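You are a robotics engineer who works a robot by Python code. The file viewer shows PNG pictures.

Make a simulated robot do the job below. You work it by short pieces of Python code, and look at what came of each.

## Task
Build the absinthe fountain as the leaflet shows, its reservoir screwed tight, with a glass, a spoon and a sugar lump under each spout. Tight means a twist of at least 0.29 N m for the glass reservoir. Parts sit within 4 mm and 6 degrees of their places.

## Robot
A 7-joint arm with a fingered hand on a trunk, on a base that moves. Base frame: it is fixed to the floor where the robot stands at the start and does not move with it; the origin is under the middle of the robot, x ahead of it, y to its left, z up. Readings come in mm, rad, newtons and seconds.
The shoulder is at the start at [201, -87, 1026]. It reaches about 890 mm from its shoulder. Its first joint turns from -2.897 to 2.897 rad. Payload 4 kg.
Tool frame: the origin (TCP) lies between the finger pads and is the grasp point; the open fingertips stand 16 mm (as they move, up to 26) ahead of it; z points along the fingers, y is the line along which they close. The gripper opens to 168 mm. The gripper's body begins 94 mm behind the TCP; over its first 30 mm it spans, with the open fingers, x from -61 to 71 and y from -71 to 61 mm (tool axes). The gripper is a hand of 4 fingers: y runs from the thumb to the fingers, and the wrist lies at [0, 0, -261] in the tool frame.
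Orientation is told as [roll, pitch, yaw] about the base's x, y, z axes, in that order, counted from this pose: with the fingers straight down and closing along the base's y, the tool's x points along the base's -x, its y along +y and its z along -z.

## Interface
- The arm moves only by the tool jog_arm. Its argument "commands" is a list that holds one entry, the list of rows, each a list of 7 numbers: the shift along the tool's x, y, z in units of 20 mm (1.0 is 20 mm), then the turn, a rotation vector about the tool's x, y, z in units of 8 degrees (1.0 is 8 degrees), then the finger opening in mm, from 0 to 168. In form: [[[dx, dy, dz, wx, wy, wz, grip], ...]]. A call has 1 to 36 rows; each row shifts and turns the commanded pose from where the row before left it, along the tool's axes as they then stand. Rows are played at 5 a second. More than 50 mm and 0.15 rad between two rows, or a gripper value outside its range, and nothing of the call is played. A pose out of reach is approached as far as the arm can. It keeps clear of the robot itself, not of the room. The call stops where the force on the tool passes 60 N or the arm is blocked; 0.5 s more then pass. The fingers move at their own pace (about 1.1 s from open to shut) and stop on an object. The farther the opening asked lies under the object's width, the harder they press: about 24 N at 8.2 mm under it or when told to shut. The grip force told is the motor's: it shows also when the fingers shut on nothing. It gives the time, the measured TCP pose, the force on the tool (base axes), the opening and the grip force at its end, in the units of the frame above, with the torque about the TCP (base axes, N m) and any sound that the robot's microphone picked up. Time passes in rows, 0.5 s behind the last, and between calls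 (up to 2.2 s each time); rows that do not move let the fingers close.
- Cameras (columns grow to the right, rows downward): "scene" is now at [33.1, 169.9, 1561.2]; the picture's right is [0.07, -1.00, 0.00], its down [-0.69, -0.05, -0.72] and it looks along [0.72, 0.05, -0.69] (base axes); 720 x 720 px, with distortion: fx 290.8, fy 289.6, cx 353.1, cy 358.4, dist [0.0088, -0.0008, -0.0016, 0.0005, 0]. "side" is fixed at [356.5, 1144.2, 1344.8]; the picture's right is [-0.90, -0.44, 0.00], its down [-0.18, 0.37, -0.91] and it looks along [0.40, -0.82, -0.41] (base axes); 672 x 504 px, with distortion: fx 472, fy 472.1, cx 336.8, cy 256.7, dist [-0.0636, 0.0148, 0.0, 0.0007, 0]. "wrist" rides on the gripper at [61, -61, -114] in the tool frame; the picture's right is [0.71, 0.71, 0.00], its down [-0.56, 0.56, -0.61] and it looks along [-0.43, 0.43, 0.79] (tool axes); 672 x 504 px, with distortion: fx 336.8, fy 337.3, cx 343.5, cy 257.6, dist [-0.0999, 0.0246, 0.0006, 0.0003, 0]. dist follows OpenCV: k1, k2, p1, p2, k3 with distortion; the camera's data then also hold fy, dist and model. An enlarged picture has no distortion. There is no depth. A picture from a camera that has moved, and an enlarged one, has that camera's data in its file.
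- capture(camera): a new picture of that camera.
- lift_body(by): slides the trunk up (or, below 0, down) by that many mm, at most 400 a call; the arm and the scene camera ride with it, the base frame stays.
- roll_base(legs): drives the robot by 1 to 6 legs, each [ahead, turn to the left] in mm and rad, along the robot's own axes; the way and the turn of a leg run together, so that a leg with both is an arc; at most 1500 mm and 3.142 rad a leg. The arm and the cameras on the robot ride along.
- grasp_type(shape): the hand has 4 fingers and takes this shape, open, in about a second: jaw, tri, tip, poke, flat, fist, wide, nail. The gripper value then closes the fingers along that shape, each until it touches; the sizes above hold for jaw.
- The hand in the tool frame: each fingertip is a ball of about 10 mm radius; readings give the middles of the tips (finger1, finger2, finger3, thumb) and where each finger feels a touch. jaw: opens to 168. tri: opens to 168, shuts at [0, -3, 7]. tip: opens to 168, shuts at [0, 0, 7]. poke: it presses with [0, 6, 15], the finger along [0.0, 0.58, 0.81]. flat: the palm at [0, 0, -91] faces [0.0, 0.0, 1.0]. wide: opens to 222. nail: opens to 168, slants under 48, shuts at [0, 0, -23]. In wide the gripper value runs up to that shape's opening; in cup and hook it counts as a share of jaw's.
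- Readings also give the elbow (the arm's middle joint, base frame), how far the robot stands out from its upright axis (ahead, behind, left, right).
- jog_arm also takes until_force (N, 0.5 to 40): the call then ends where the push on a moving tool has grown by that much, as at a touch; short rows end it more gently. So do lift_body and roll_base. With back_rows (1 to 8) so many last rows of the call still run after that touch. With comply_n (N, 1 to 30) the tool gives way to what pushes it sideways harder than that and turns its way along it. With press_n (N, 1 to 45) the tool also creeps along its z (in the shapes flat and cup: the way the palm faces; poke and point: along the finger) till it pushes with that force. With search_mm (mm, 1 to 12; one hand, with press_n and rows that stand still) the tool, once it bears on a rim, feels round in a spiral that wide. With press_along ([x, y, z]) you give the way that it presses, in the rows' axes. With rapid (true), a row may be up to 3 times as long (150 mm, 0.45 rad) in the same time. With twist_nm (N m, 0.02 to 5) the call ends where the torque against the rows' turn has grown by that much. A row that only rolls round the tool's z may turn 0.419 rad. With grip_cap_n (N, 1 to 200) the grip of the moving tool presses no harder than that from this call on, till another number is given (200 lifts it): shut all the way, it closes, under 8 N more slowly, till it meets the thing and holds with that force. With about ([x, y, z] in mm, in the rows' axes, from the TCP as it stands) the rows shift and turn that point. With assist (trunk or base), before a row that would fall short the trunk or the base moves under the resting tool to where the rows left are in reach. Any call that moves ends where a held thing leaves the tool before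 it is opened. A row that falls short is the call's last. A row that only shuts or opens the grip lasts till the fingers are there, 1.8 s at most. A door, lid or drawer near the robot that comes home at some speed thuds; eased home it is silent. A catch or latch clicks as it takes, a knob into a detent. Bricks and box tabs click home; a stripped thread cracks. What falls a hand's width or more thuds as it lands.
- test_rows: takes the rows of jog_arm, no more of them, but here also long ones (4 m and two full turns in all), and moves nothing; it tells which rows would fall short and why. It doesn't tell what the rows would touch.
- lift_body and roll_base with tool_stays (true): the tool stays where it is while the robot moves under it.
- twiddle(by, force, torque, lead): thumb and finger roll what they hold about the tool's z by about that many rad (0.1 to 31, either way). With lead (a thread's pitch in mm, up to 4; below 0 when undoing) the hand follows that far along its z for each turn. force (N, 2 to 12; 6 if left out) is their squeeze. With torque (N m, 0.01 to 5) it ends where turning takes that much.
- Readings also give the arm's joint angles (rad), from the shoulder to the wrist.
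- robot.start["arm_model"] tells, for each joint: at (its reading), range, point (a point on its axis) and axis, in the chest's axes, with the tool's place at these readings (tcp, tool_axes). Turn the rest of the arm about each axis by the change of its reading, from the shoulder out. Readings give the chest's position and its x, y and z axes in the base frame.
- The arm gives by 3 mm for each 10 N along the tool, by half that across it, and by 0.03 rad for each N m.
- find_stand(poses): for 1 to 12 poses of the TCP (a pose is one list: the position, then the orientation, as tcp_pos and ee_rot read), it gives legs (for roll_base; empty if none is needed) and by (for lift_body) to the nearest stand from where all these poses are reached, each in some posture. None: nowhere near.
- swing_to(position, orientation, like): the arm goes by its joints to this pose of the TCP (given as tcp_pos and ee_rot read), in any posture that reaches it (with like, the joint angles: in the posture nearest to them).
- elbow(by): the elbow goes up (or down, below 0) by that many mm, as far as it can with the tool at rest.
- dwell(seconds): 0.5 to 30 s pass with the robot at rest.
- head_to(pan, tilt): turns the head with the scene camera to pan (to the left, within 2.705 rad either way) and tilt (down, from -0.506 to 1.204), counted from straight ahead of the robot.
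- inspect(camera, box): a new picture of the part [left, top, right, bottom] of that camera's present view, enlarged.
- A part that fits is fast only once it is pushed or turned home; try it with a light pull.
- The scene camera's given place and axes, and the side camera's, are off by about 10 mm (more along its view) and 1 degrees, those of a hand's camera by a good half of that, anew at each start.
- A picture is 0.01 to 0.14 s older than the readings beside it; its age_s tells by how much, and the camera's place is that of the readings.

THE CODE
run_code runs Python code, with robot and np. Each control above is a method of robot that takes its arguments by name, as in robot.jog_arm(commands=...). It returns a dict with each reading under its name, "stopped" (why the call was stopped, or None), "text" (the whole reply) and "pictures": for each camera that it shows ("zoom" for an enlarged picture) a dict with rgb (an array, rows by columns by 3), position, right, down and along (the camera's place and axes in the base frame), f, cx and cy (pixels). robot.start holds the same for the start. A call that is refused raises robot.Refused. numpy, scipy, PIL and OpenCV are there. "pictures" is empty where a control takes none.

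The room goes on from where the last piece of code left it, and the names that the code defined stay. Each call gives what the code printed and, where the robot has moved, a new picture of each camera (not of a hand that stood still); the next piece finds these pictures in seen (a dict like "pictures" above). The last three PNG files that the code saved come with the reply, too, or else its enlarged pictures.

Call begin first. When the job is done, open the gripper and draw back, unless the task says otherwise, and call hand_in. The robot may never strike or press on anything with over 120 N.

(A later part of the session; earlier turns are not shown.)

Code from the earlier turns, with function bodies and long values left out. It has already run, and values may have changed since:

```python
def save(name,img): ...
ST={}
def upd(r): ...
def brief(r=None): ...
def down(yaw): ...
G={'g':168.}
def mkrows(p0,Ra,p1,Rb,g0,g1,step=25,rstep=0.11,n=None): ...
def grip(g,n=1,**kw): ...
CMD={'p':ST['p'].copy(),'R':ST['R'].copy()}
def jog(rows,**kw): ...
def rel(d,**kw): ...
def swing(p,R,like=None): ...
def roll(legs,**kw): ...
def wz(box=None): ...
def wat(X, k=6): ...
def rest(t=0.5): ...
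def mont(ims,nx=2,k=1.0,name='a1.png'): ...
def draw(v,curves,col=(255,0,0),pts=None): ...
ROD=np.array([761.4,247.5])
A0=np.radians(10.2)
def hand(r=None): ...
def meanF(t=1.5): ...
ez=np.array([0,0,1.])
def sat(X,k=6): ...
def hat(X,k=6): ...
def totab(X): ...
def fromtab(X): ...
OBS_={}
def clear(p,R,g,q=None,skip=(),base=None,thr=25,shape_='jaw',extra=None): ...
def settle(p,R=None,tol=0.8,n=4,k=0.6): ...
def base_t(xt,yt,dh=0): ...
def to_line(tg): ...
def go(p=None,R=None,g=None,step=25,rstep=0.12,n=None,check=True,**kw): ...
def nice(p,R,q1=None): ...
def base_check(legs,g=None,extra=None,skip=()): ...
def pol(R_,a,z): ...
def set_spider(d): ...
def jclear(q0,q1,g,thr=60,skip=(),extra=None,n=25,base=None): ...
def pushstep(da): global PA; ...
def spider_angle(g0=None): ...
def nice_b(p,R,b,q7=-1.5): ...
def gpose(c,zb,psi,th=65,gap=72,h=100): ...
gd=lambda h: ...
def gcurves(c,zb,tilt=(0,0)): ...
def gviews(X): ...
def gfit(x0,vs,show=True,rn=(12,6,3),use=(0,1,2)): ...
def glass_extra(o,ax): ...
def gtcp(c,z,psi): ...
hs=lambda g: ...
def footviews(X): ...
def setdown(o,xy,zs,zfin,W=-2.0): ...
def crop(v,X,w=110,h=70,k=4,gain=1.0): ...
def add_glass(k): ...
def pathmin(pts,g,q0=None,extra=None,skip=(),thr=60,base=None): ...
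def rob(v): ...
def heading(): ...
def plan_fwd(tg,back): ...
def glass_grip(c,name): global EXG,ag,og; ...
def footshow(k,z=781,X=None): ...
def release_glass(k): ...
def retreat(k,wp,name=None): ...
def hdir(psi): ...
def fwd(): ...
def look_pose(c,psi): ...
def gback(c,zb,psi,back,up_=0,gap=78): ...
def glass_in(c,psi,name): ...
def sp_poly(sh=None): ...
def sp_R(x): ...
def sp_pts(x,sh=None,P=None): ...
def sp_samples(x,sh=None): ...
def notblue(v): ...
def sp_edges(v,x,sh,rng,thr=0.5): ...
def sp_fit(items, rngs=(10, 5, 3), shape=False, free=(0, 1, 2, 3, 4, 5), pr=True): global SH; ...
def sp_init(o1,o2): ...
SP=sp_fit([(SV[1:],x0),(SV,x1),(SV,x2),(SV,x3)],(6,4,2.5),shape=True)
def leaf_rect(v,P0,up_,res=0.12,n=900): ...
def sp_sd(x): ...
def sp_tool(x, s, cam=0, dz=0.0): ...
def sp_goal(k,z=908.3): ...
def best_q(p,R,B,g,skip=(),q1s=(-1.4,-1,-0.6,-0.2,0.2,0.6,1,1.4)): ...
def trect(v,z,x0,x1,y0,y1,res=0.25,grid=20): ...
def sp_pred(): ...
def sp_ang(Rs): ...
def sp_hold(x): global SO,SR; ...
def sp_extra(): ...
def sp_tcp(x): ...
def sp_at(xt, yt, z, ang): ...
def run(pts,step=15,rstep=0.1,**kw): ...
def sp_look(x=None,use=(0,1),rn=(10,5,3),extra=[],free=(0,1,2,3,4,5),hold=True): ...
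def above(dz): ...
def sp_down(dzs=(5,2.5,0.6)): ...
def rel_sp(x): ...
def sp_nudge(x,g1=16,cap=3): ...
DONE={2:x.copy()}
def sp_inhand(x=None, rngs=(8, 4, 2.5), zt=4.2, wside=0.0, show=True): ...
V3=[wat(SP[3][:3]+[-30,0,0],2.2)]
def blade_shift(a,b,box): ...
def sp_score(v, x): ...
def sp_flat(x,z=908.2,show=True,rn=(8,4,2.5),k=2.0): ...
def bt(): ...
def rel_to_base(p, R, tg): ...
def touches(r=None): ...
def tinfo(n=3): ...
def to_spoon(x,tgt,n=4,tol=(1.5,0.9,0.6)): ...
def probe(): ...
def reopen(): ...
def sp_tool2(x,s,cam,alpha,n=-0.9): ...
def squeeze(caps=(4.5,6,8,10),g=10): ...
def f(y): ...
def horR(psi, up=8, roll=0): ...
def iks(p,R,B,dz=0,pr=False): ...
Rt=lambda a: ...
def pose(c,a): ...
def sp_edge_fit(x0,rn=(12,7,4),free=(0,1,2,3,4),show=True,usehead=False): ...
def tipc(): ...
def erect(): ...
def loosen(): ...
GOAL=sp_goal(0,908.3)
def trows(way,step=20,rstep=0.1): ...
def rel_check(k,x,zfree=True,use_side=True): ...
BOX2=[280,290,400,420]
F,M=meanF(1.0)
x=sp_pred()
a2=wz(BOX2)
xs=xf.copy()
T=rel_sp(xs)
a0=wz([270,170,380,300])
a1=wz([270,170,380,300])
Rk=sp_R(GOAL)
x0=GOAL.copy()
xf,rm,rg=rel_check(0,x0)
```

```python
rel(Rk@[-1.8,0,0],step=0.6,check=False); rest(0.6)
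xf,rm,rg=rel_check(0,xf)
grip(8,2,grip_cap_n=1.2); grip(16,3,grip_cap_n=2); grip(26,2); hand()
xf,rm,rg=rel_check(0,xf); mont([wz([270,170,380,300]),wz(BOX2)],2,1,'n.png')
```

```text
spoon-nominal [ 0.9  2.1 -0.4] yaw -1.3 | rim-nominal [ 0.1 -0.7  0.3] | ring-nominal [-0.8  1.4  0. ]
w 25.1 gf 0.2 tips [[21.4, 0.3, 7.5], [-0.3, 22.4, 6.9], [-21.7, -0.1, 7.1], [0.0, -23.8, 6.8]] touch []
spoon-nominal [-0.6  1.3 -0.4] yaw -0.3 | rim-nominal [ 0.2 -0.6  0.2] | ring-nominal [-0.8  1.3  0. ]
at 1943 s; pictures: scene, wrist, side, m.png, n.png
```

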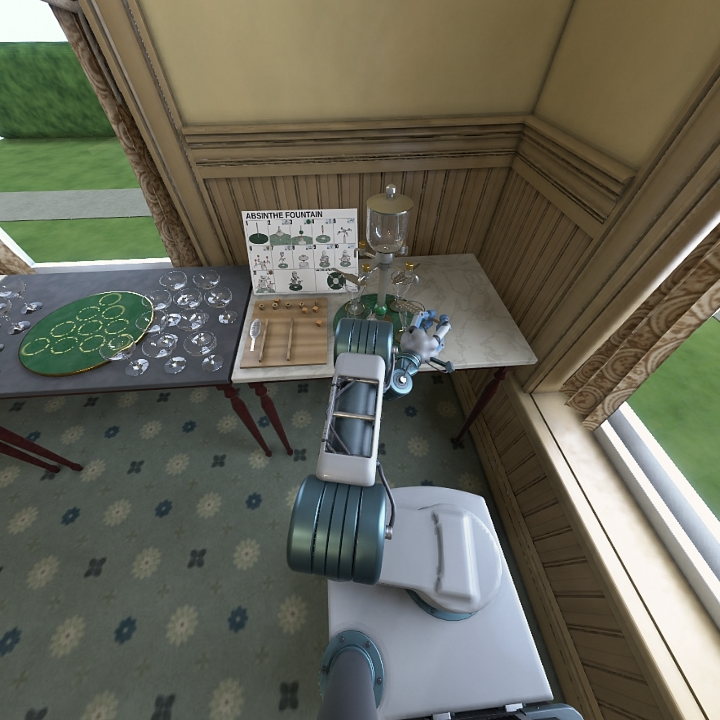

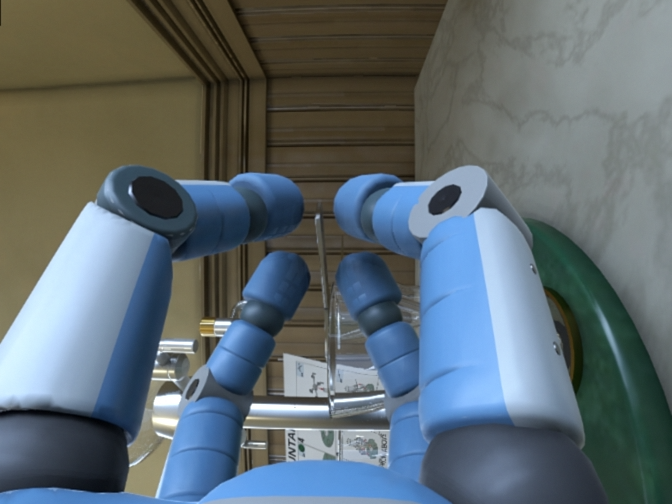

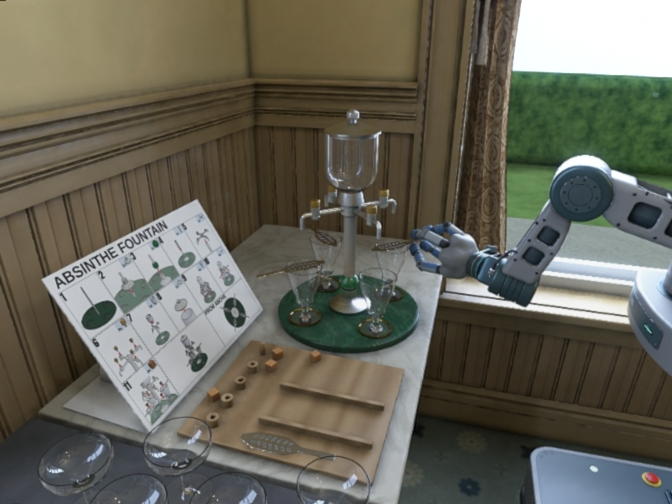

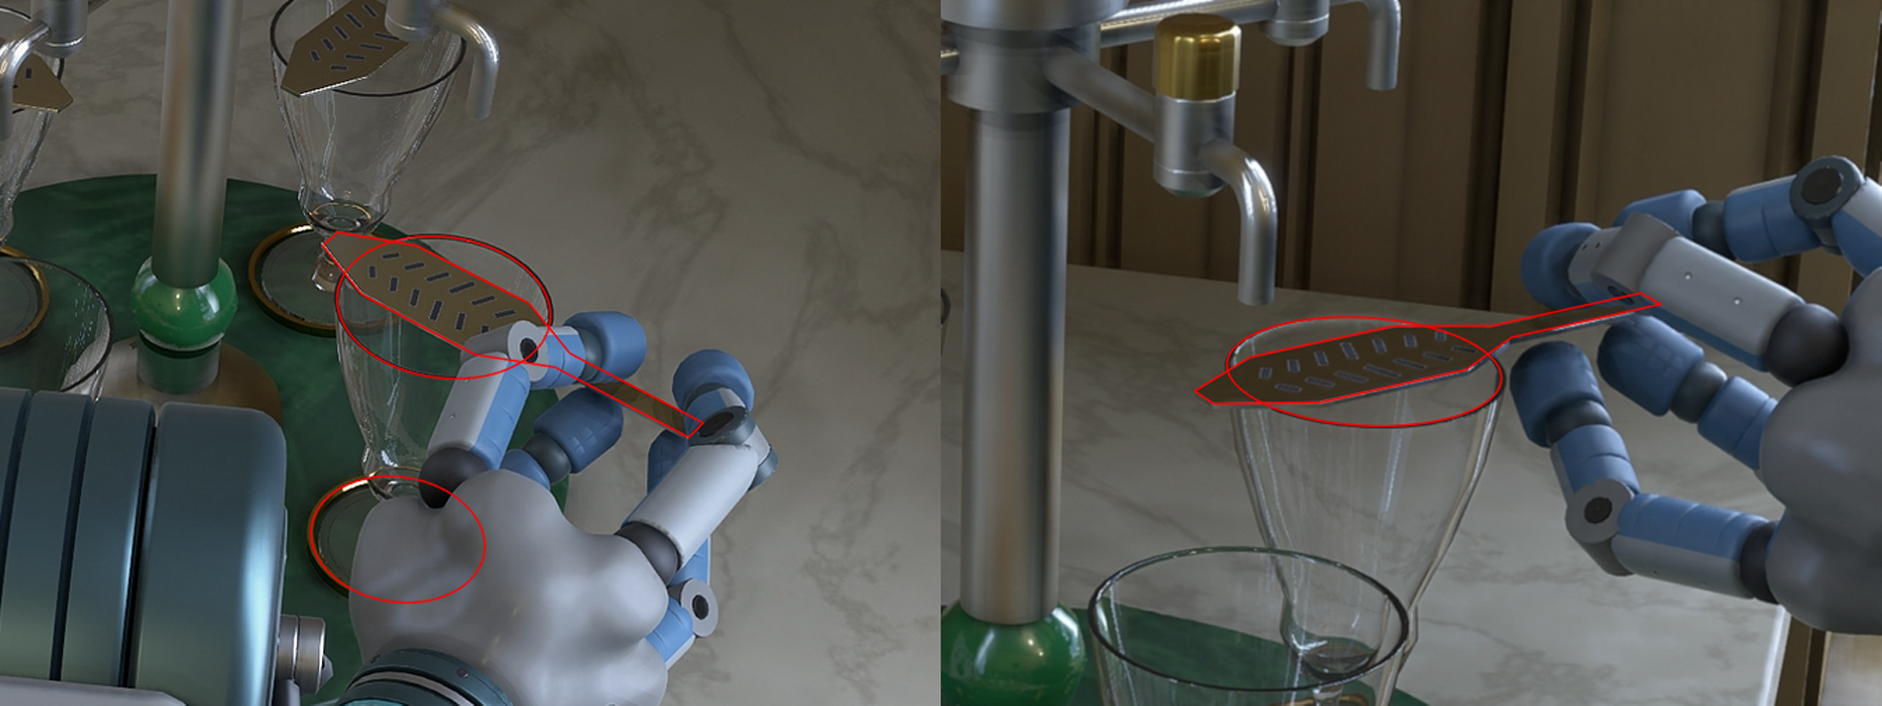

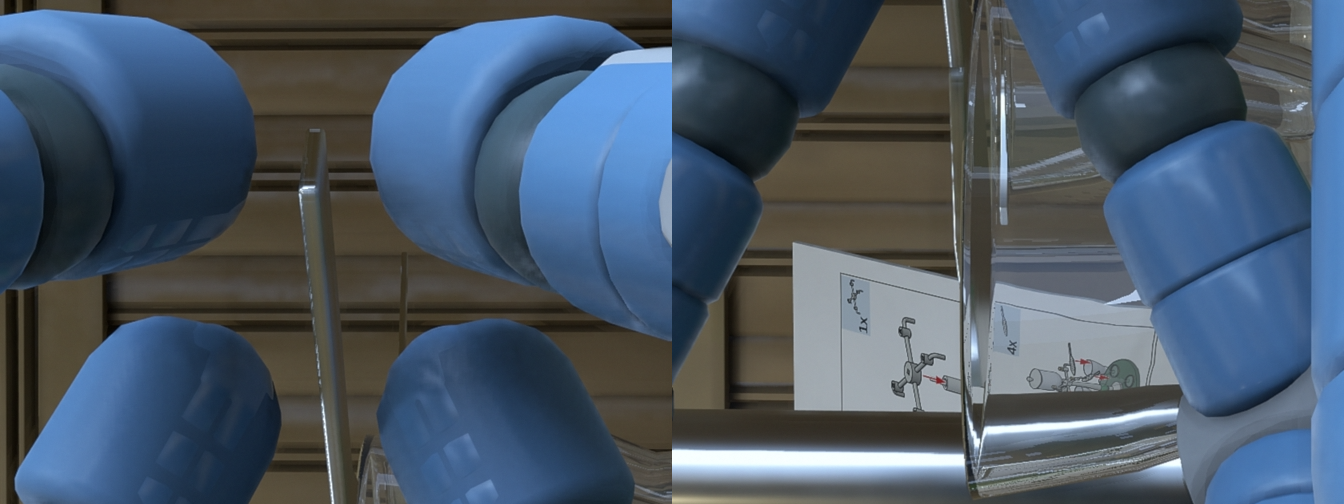

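```python
xs=xf.copy(); xs[2]=908.2; DONE[0]=xs.copy(); OBS_['S0']=sp_sd(xs)
grip(34,2,grip_cap_n=4)
p0,R_=CMD['p'].copy(),CMD['R'].copy(); back=-R_[:,2]*[1,1,0]
way=[(p0,R_),(p0+back*30+hdir(-135)*8,R_),(p0+back*60+hdir(180)*30+ez*15,R_)]
print(pathmin(way,34,thr=60))
go(*way[1],step=4,until_force=4); go(*way[2],step=10); brief()
xf,rm,rg=rel_check(0,xs)
```

```text
([(4.4, 'S0', 't1'), (17.3, 'G0', 'f1')], np.float64(0.0), array([-1.76,  1.86,  1.2 ,  1.83,  1.4 , -1.  , -0.98]))
t 1947.9 tcp [557.8 108.2 923.4] rot [-1.583, -0.8, 1.118] F [-0.1 -0.4 -0.1] M [0.01, -0.03, 0.0] w 33.0 gf 0.1 q [-1.84, 1.94, 1.15, 1.81, 1.3, -0.99, -1.1] 
spoon-nominal [-1.8  1.9 -0.4] yaw -0.4 | rim-nominal [-0.1 -0.5  0.5] | ring-nominal [-1.2  1.7  0. ]
at 1948 s; pictures: scene, wrist, side, m.png
```

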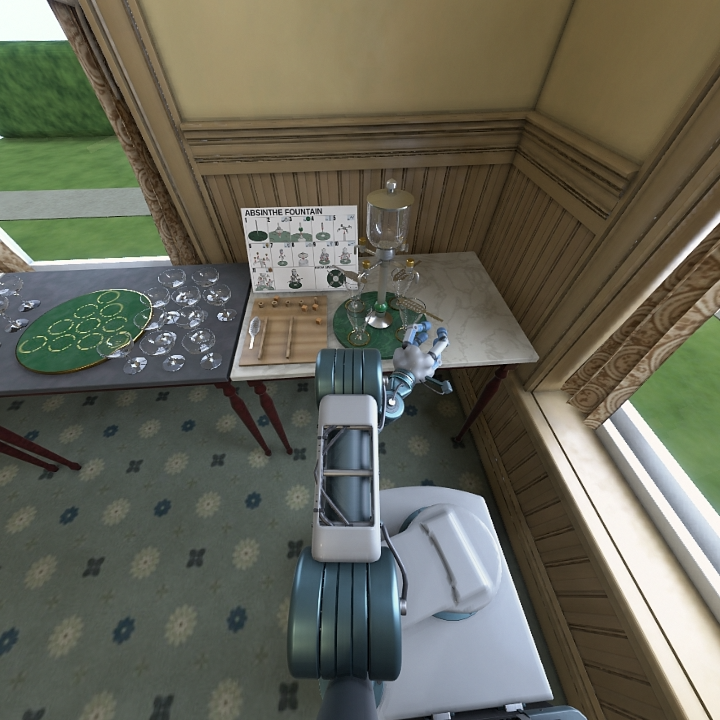

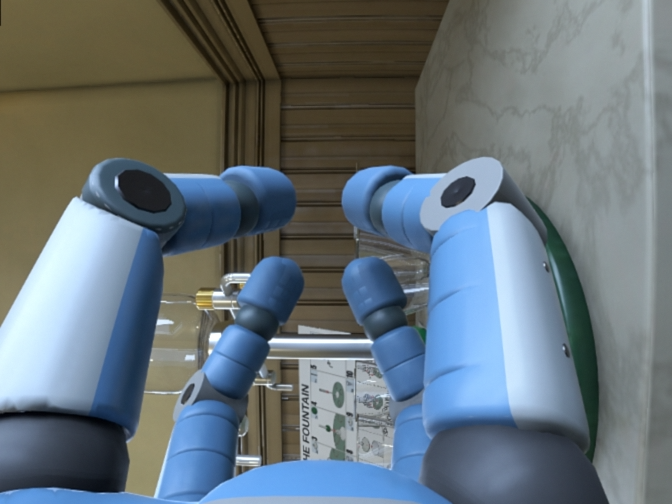

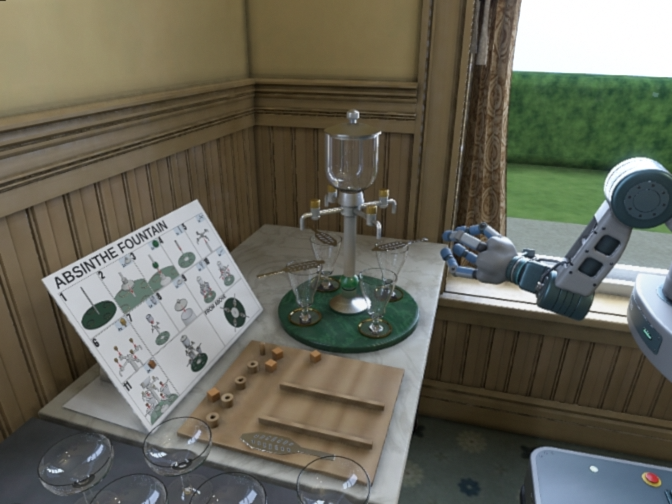

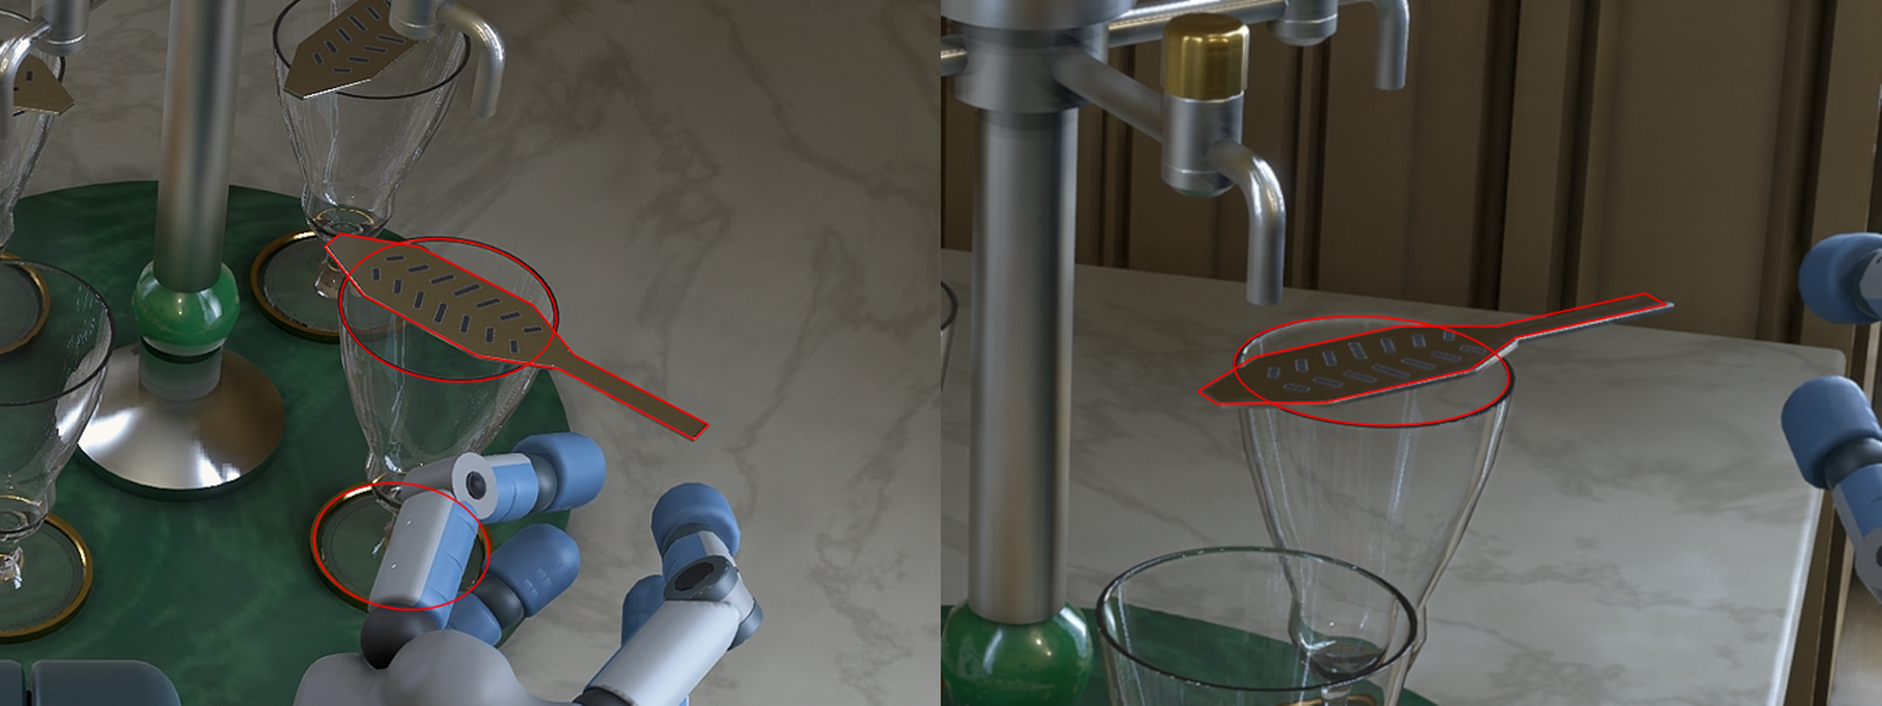

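```python
x3=SP[3].copy()
print(totab(x3[:3]),np.degrees(x3[3]-A0))
for yb in (200,300,400):
    for xb_ in (-850,-950,-1050):
        out=[]
        for dz in (-150,-250,-350):
            a=iks(fromtab([-212,442,772]),horR(0,5),base_t(xb_,yb),dz); out.append((dz,float(a[0]),float(a[1])))
        print('edge',xb_,yb,out)
for yb in (200,300,400):
    for xb_ in (-650,-750,-850):
        out=[]
        for dz in (-100,-200,-300):
            a=iks(pol(180,135,907),horR(-45,12),base_t(xb_,yb),dz); out.append((dz,float(a[0]),float(a[1])))
        print('FL',xb_,yb,out)
print(ST['chest position'],[l for l in ST['text'].split('\n') if 'trunk' in l])
```

```text
[ 11.03 442.58 771.88] -178.110615139263
edge -850 200 [(-150, 0.0, -0.24), (-250, 0.0, -0.07), (-350, 0.0, -0.07)]
edge -950 200 [(-150, 0.0, -0.02), (-250, 0.0, -0.13), (-350, 0.0, -0.33)]
edge -1050 200 [(-150, 0.0, -0.38), (-250, 0.0, -0.43), (-350, 0.0, -0.5)]
edge -850 300 [(-150, 0.0, -0.3), (-250, 0.0, -0.49), (-350, 0.0, -0.09)]
edge -950 300 [(-150, 0.0, -0.74), (-250, 0.0, -0.58), (-350, 0.0, -0.56)]
edge -1050 300 [(-150, 0.0, -0.71), (-250, 0.0, -0.69), (-350, 0.0, -0.67)]
edge -850 400 [(-150, 0.0, -0.0), (-250, 0.0, -0.09), (-350, 0.0, -0.33)]
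edge -950 400 [(-150, 0.0, -0.47), (-250, 0.0, -0.59), (-350, 0.0, -0.66)]
edge -1050 400 [(-150, 0.0, -0.7), (-250, 0.0, -0.88), (-350, 0.0, -0.86)]
FL -650 200 [(-100, 0.0, -0.0), (-200, 0.0, -0.0), (-300, 0.0, -0.02)]
FL -750 200 [(-100, 0.0, -0.0), (-200, 0.0, -0.08), (-300, 0.0, -0.0)]
FL -850 200 [(-100, 0.0, -0.0), (-200, 0.0, -0.0), (-300, 0.0, -0.22)]
FL -650 300 [(-100, 0.0, -0.15), (-200, 0.0, -0.12), (-300, 0.0, -0.16)]
FL -750 300 [(-100, 0.0, -0.24), (-200, 0.0, -0.0), (-300, 0.0, -0.17)]
FL -850 300 [(-100, 0.0, -0.0), (-200, 0.0, -0.13), (-300, 0.0, -0.33)]
FL -650 400 [(-100, 0.0, -0.3), (-200, 0.0, -0.0), (-300, 0.0, -0.34)]
FL -750 400 [(-100, 0.0, -0.47), (-200, 0.0, -0.3), (-300, 0.0, -0.5)]
FL -850 400 [(-100, 0.0, -0.26), (-200, 0.0, -0.36), (-300, 0.0, -0.49)]
[1.0, 106.0, 1067.5] ['trunk travel left (down, up): [-571.0, 19.0]']
at 1948 s; pictures: none, as the robot has not moved
```

```python
legs=[[-230,0]]
if base_check(legs): roll(legs)
pn=rob([520,0,950]); Rn=down(heading()+np.radians(180-225))
q,e=nice(pn,Rn,0.0); print(q,e); c=jclear(ST['joint angles'],q,34,thr=150)
if c>100: swing(pn,Rn,like=q); brief()
ims=[]
for pan,tilt in ((1.3,0.9),(2.6,0.9)):
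    upd(robot.head_to(pan=pan,tilt=tilt)); v=robot.capture(camera='scene')['pictures']['scene']
    pts=[fromtab([xx_,yy_,0]) for xx_ in (-300,-600,-900,-1200,-1500) for yy_ in (0,400,700)]
    pts=[P_ for P_ in pts if np.dot(P_-np.array(v['position']),v['along'])>200]
    ims.append(draw(v,[],pts=pts))
upd(robot.head_to(pan=-0.1,tilt=0.9))
save('m.png',np.hstack(ims))
```

```text
base ymin -280 xmin -1265 leg 353 [(68.3, 'S0', 't0'), (76.7, 'G0', 't1')] end [-1001.77   -10.38] 0.011
base [-213.6, 62.0, 0.196]
[ 0.    0.   -0.01  2.13 -0.    1.02 -0.79] 6.038880618171264e-06
jclear []
t 1953.3 tcp [296.9 163.3 949.2] rot [-0.005, -0.002, -0.591] F [0.4 0.1 0.1] M [-0.04, 0.02, 0.0] w 33.0 gf 0.0 q [-0.01, 0.01, -0.01, 2.13, 0.01, 1.02, -0.79]
at 1960 s; pictures: scene, wrist, side, m.png
```

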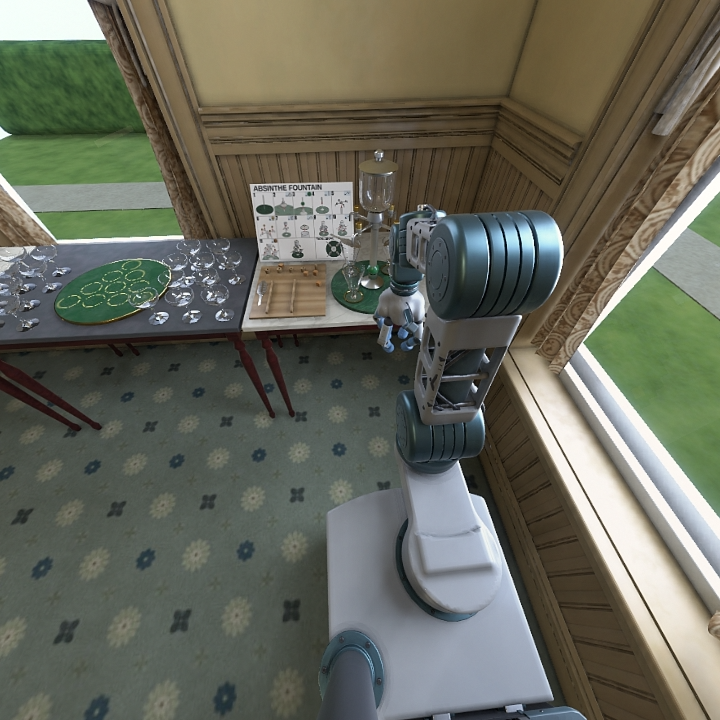

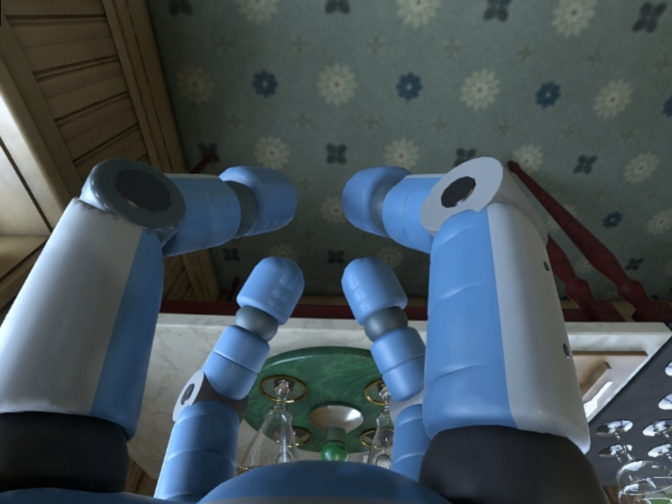

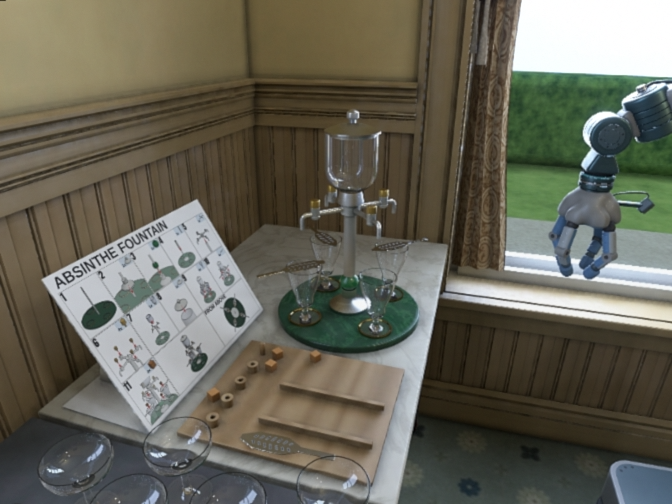

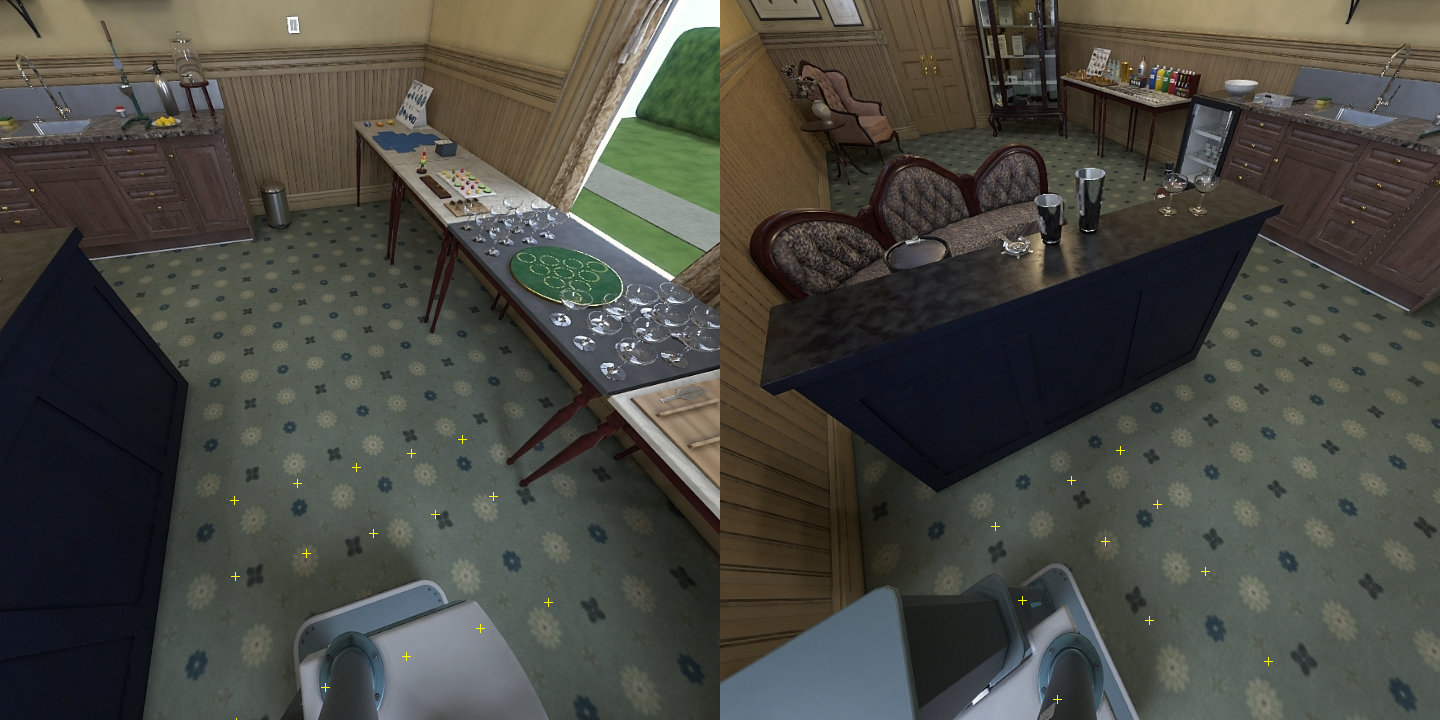

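```python
dh=heading()-A0
legs=[[0,np.pi/2-dh],[410,0],[0,-np.pi/2]]
if base_check(legs): roll(legs); print(bt(),heading()-A0)
tg=base_t(-580,400); legs=to_line(tg); print(legs)
if base_check(legs): roll(legs); print(bt(),heading()-A0)
brief(); print(totab(ST['p']))
```

```text
base ymin -382 xmin -1364 leg 432 [] end [-992.14  400.04] 0.0
base [-285.2, 471.4, 0.194]
[-990.41  405.7     0.  ] 0.015976416296578394
[[np.float64(205.24324907694478), np.float64(-0.05173136536134309)], [np.float64(205.24324907694478), np.float64(0.035754949064764695)]]
base ymin 127 xmin -1255 leg 130 [] end [-580.  400.] 0.0
base [119.5, 539.2, 0.182]
[-580.1   400.76    0.  ] 0.003976416296578383
t 1972.9 tcp [631.5 628.9 949.1] rot [0.001, 0.002, -0.606] F [-0.2  0.3  0.2] M [0.01, 0.03, 0.02] w 33.0 gf 0.0 q [-0.0, 0.01, -0.01, 2.14, -0.01, 1.02, -0.79] 
[-60.31 398.38 949.1 ]
at 1973 s; pictures: scene, wrist, side
```

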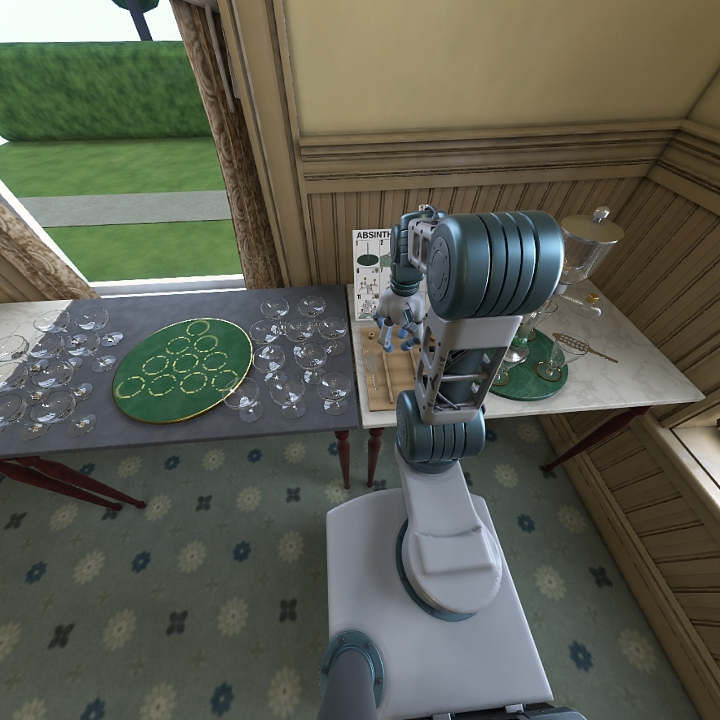

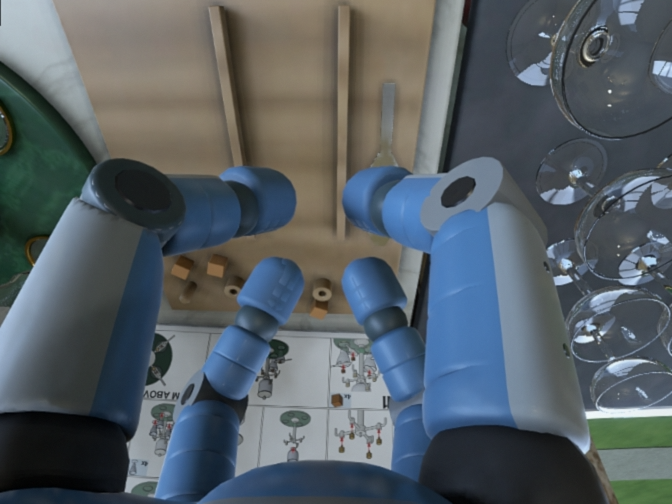

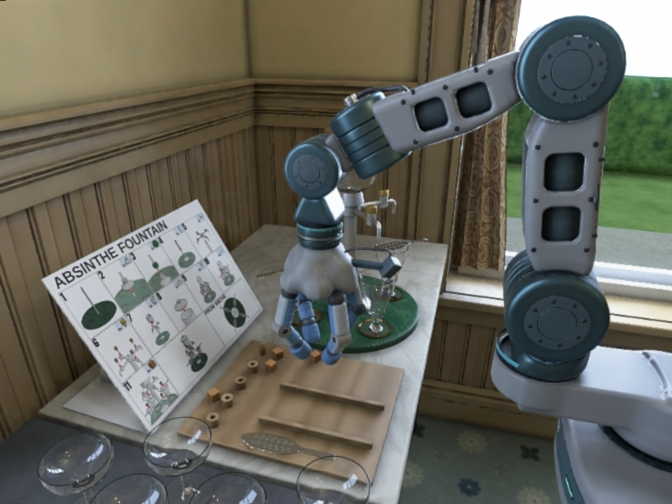

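```python
Rd3=down(A0+np.radians(181.9-225))
way=[(ST['p'],ST['R']),(fromtab([15,440,900]),Rd3),(fromtab([15,442,840]),Rd3)]
print(pathmin(way,34,thr=70)); run(way[1:],step=15); settle(*way[2],n=2)
v=wat(x3[:3]+sp_R(x3)@[25,0,0],1.7)
x3=sp_fit([([v]+V3,x3)],(10,5,3),free=(0,1,2,3))[0]; SP[3]=x3.copy(); OBS_['sp3']=sp_sd(x3)
vf=wz(); vh=robot.capture(camera='scene')['pictures']['scene']
L=[np.array([fromtab([xx_,530,zz]) for xx_ in (-200,100)]) for zz in (760,880)]
mont([draw(v,[sp_pts(x3)]),draw(vf,L),draw(hat(fromtab([-50,520,820]),3),L)[100:604,24:]],2,1.2,'m.png')
```

```text
([(34.2, 'coupes', 'k1'), (44.1, 'railL', 't3'), (49.8, 'sp3', 't2'), (52.0, 'tray', 't0'), (61.7, 'table', 't0')], np.float64(0.0), array([-0.07, -0.01,  0.47,  1.92, -0.  ,  0.75, -0.73]))
settled [ 1.19 -0.53  0.6 ] [-0.002, -0.001, -0.001]
spoon tab [ 11.22 442.97 771.4 ] yaw_t -179.0 pitch -0.2 roll 1.0
med px 0.29 99
at 1978 s; pictures: scene, wrist, side, m.png
```

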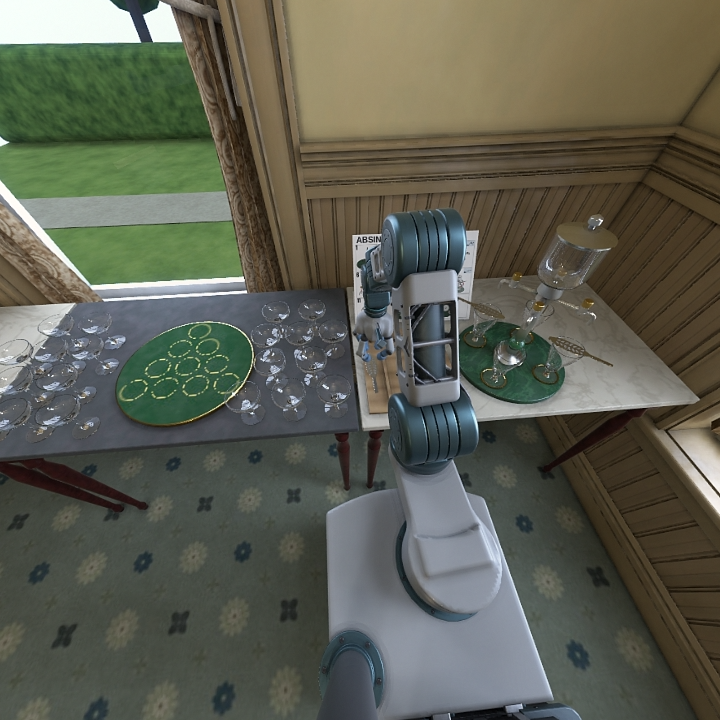

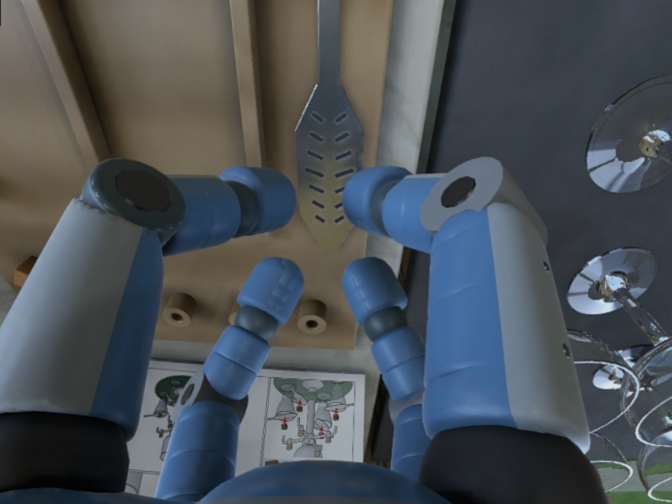

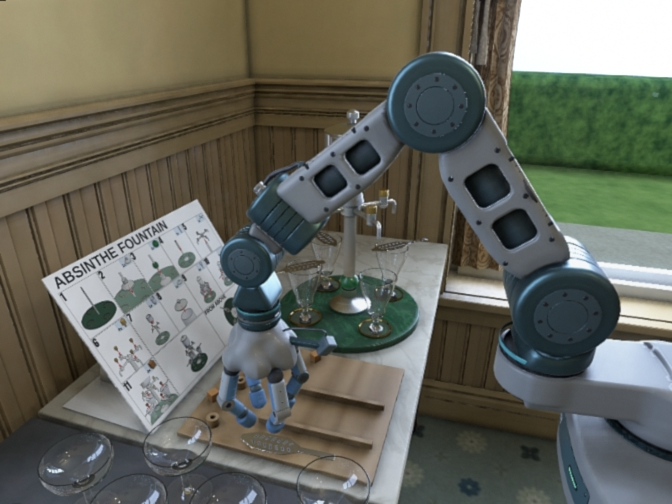

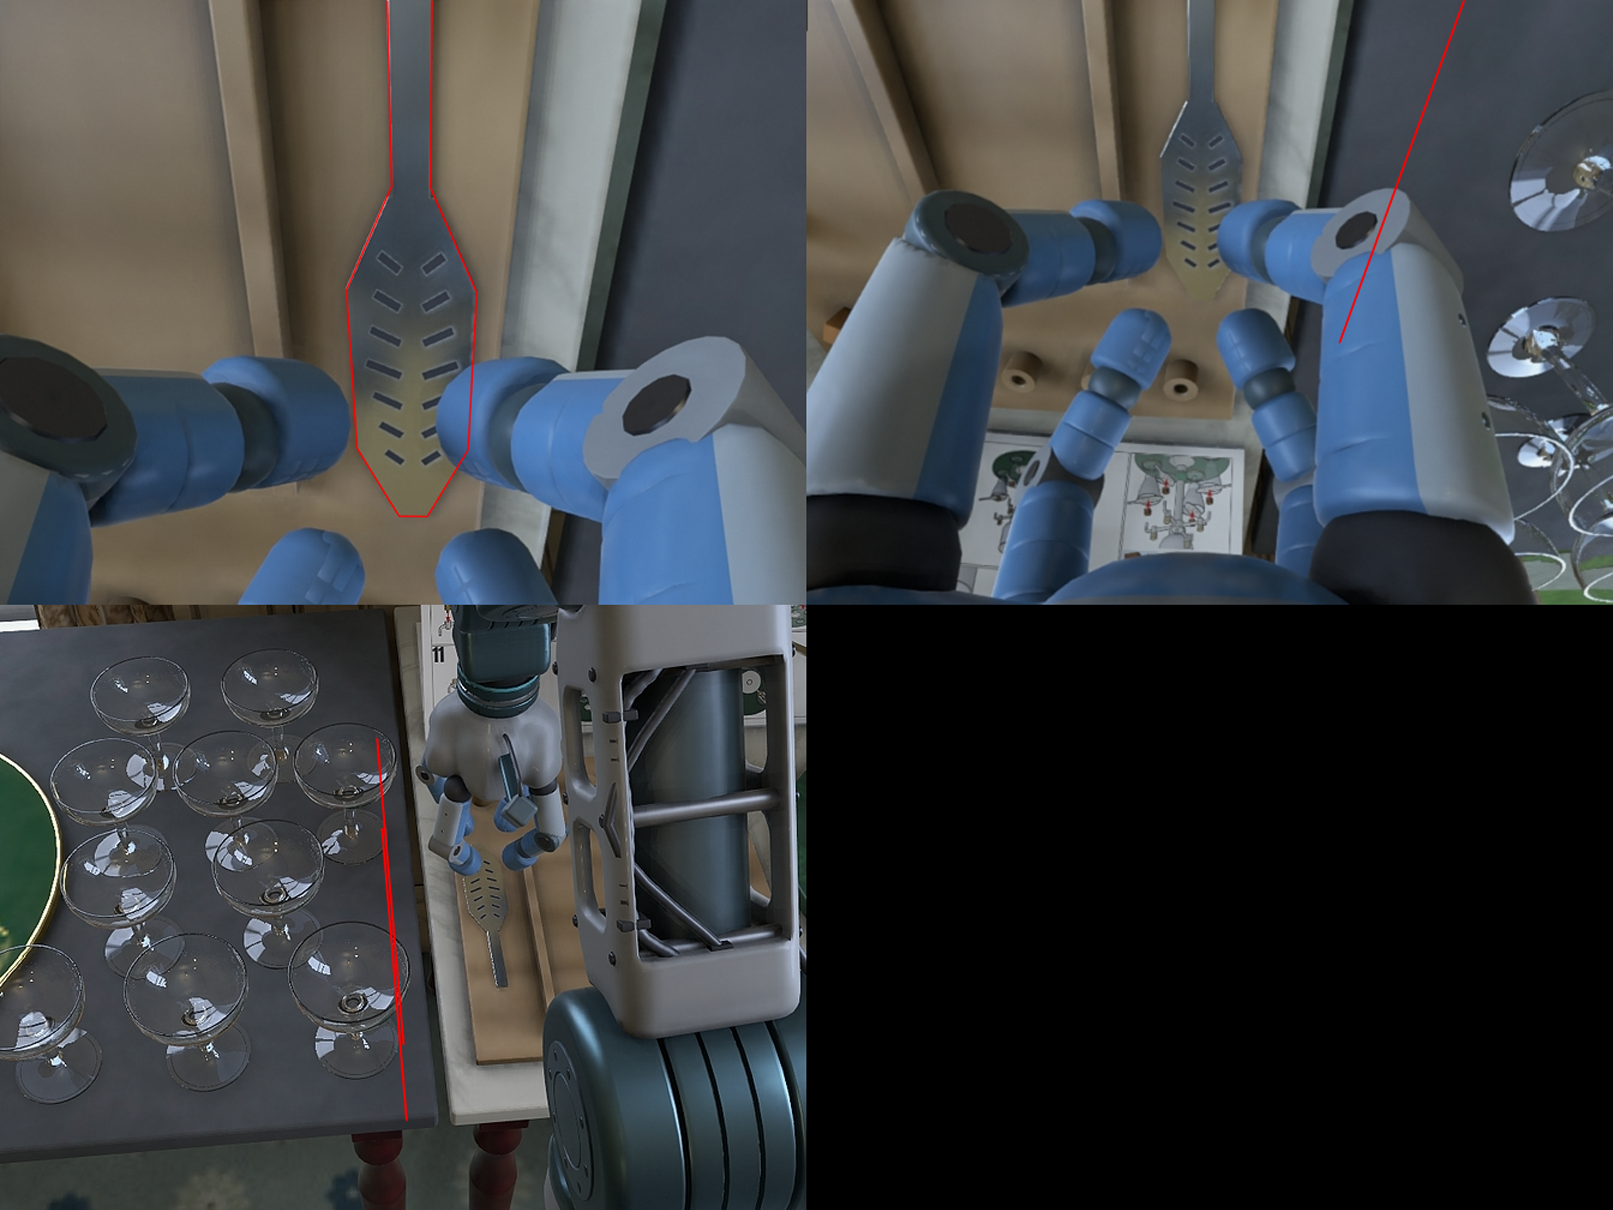

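```python
OBS_['coupes']=lambda X: np.sqrt(np.maximum(516-(X[:,:3]-[*ROD,0])@hdir(90),0)**2+np.maximum(X[:,2]-905,0)**2+np.maximum(-175-(X[:,:3]-[*ROD,0])@hdir(0),0)**2)
grip(11,3,grip_cap_n=6)
pc=x3[:3]+sp_R(x3)@[5,0,0]; Rd3=down(x3[3]-np.radians(225))
print(clear(np.r_[pc[:2],787],Rd3,11,ST['joint angles'],thr=40))
go(np.r_[pc[:2],800],Rd3,step=8); settle(np.r_[pc[:2],800],Rd3,n=2); F0,_=meanF(1.0); print(F0)
go(CMD['p']+[0,0,-9],step=3,until_force=3)
for i in range(7):
    rel([0,0,-1],step=1,check=False); F,_=meanF(0.6); print(round(ST['p'][2],1),F,touches())
    if F[2]-F0[2]>1.5 or sum(t is not None for t in touches())>=2: break
mont([wz(),sat(pc,6)],2,1.2,'m.png')
```

```text
[(-2.6, 'sp3', 't2'), (-1.0, 'tray', 't0'), (8.7, 'table', 't0'), (10.8, 'railL', 'f3'), (16.4, 'coupes', 'palm')]
settled [-0.5  -0.51  0.  ] [-0.002, -0.002, -0.001]
[-1.6  0.6 -0.4]
789.2 [0.3 0.7 0.1] [[15.0, -0.7, 18.2], None, None, None]
789.5 [-0.9 -0.6  0.9] [[16.0, -1.6, 17.2], None, None, None]
789.2 [0.  0.8 2.4] [[14.2, -0.6, 18.3], None, None, None]
at 1987 s; pictures: scene, wrist, side, m.png
```

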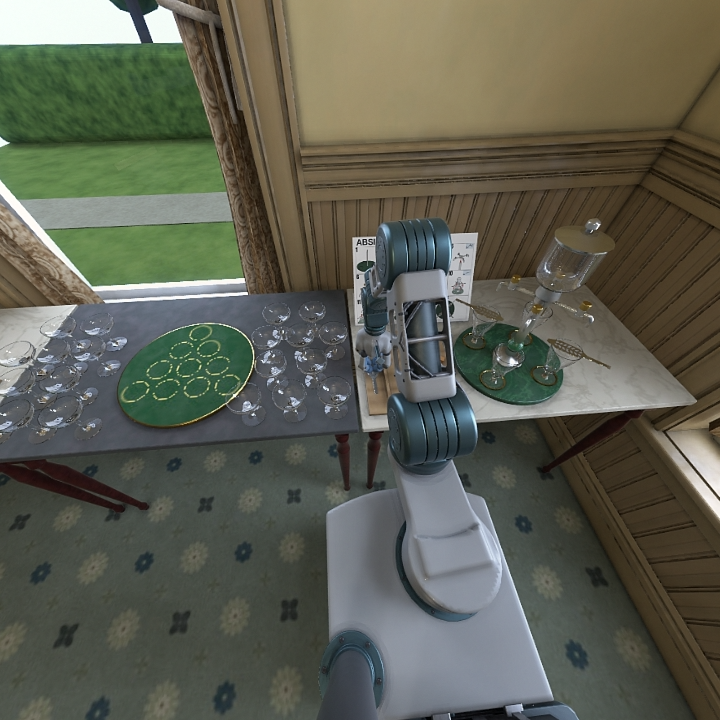

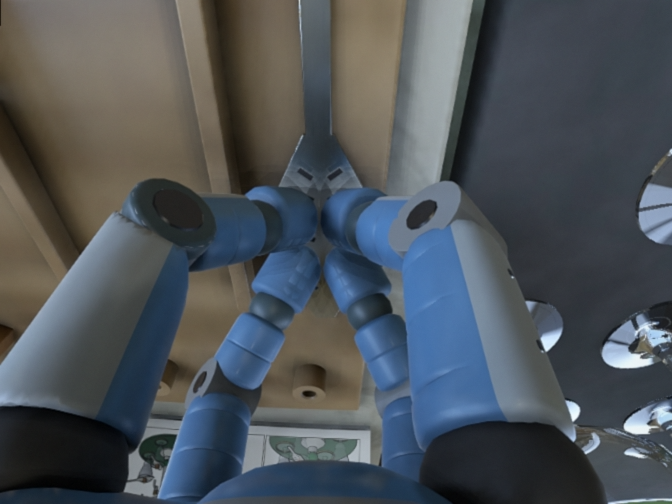

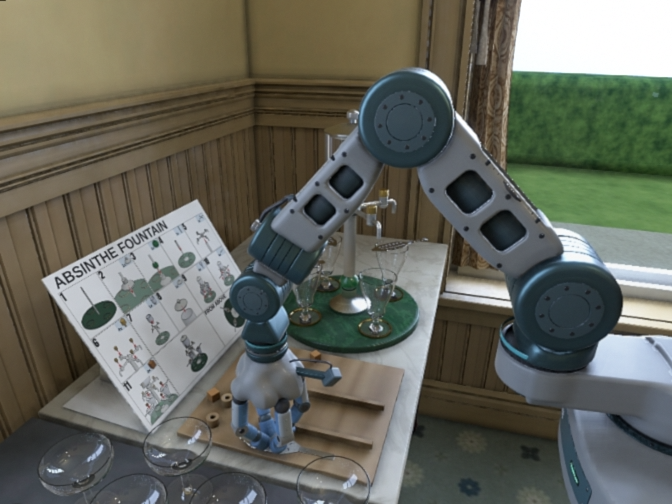

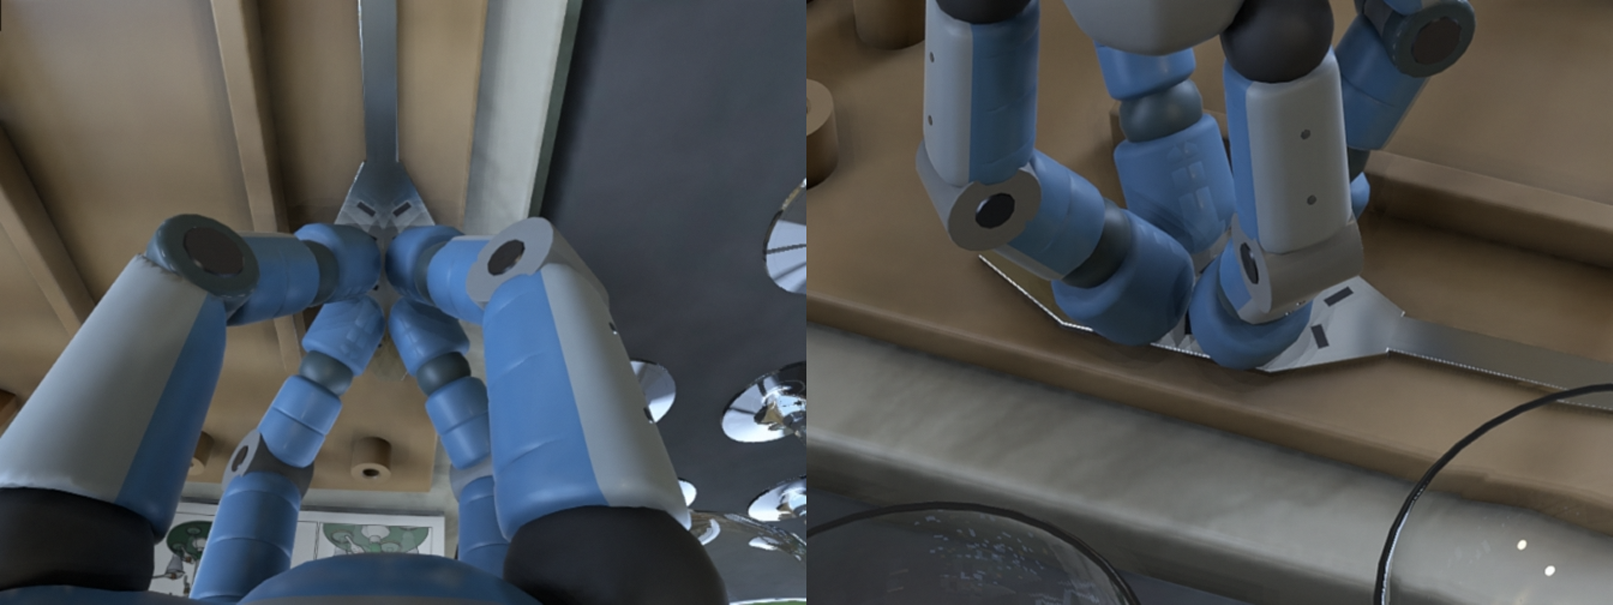

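```python
ref=sat(fromtab([60,330,775]),4)
def drag(d,pn=2.5,step=3):
    rows=mkrows(CMD['p'],CMD['R'],CMD['p']+d,CMD['R'],G['g'],G['g'],step)
    r=jog(rows,press_n=pn); print(totab(ST['p']),ST['force'],touches()); return r
def sp3_fit(d):
    x0=x3.copy(); x0[:3]+=d; v=wat(x0[:3]+sp_R(x0)@[60,0,0],1.8); best=None
    for ds in (0,-6,6,-12):
        for dy in (0,-3,3):
            y=x0.copy(); y[:3]+=sp_R(y)@[ds,0,0]; y[3]+=np.radians(dy); xf=sp_fit([([v],y)],(10,5,3),free=(0,1,3),pr=False)[0]; sc=sp_score(v,xf)
            if best is None or sc>best[0]: best=(sc,xf)
    xf=best[1]; print('spoon',totab(xf[:3]),np.degrees(xf[3]-A0)); return xf,v
d=hdir(182)*25; drag(d)
x3,v=sp3_fit(d); now=sat(fromtab([60,330,775]),4)
print('tray shift px',blade_shift(ref,now,(150,100,300,250)))
mont([draw(v,[sp_pts(x3)]),now],2,1.2,'m.png')
```

```text
[-18.55 440.14 790.9 ] [1.1, -0.1, 2.9] [[15.9, -0.6, 18.0], None, [-14.3, -0.6, 17.8], [-1.2, -15.2, 18.3]]
spoon [  1.43 441.93 771.44] -178.63018422388302
tray shift px (np.int64(24), np.int64(-25), 0.34)
at 1989 s; pictures: scene, wrist, side, m.png
```

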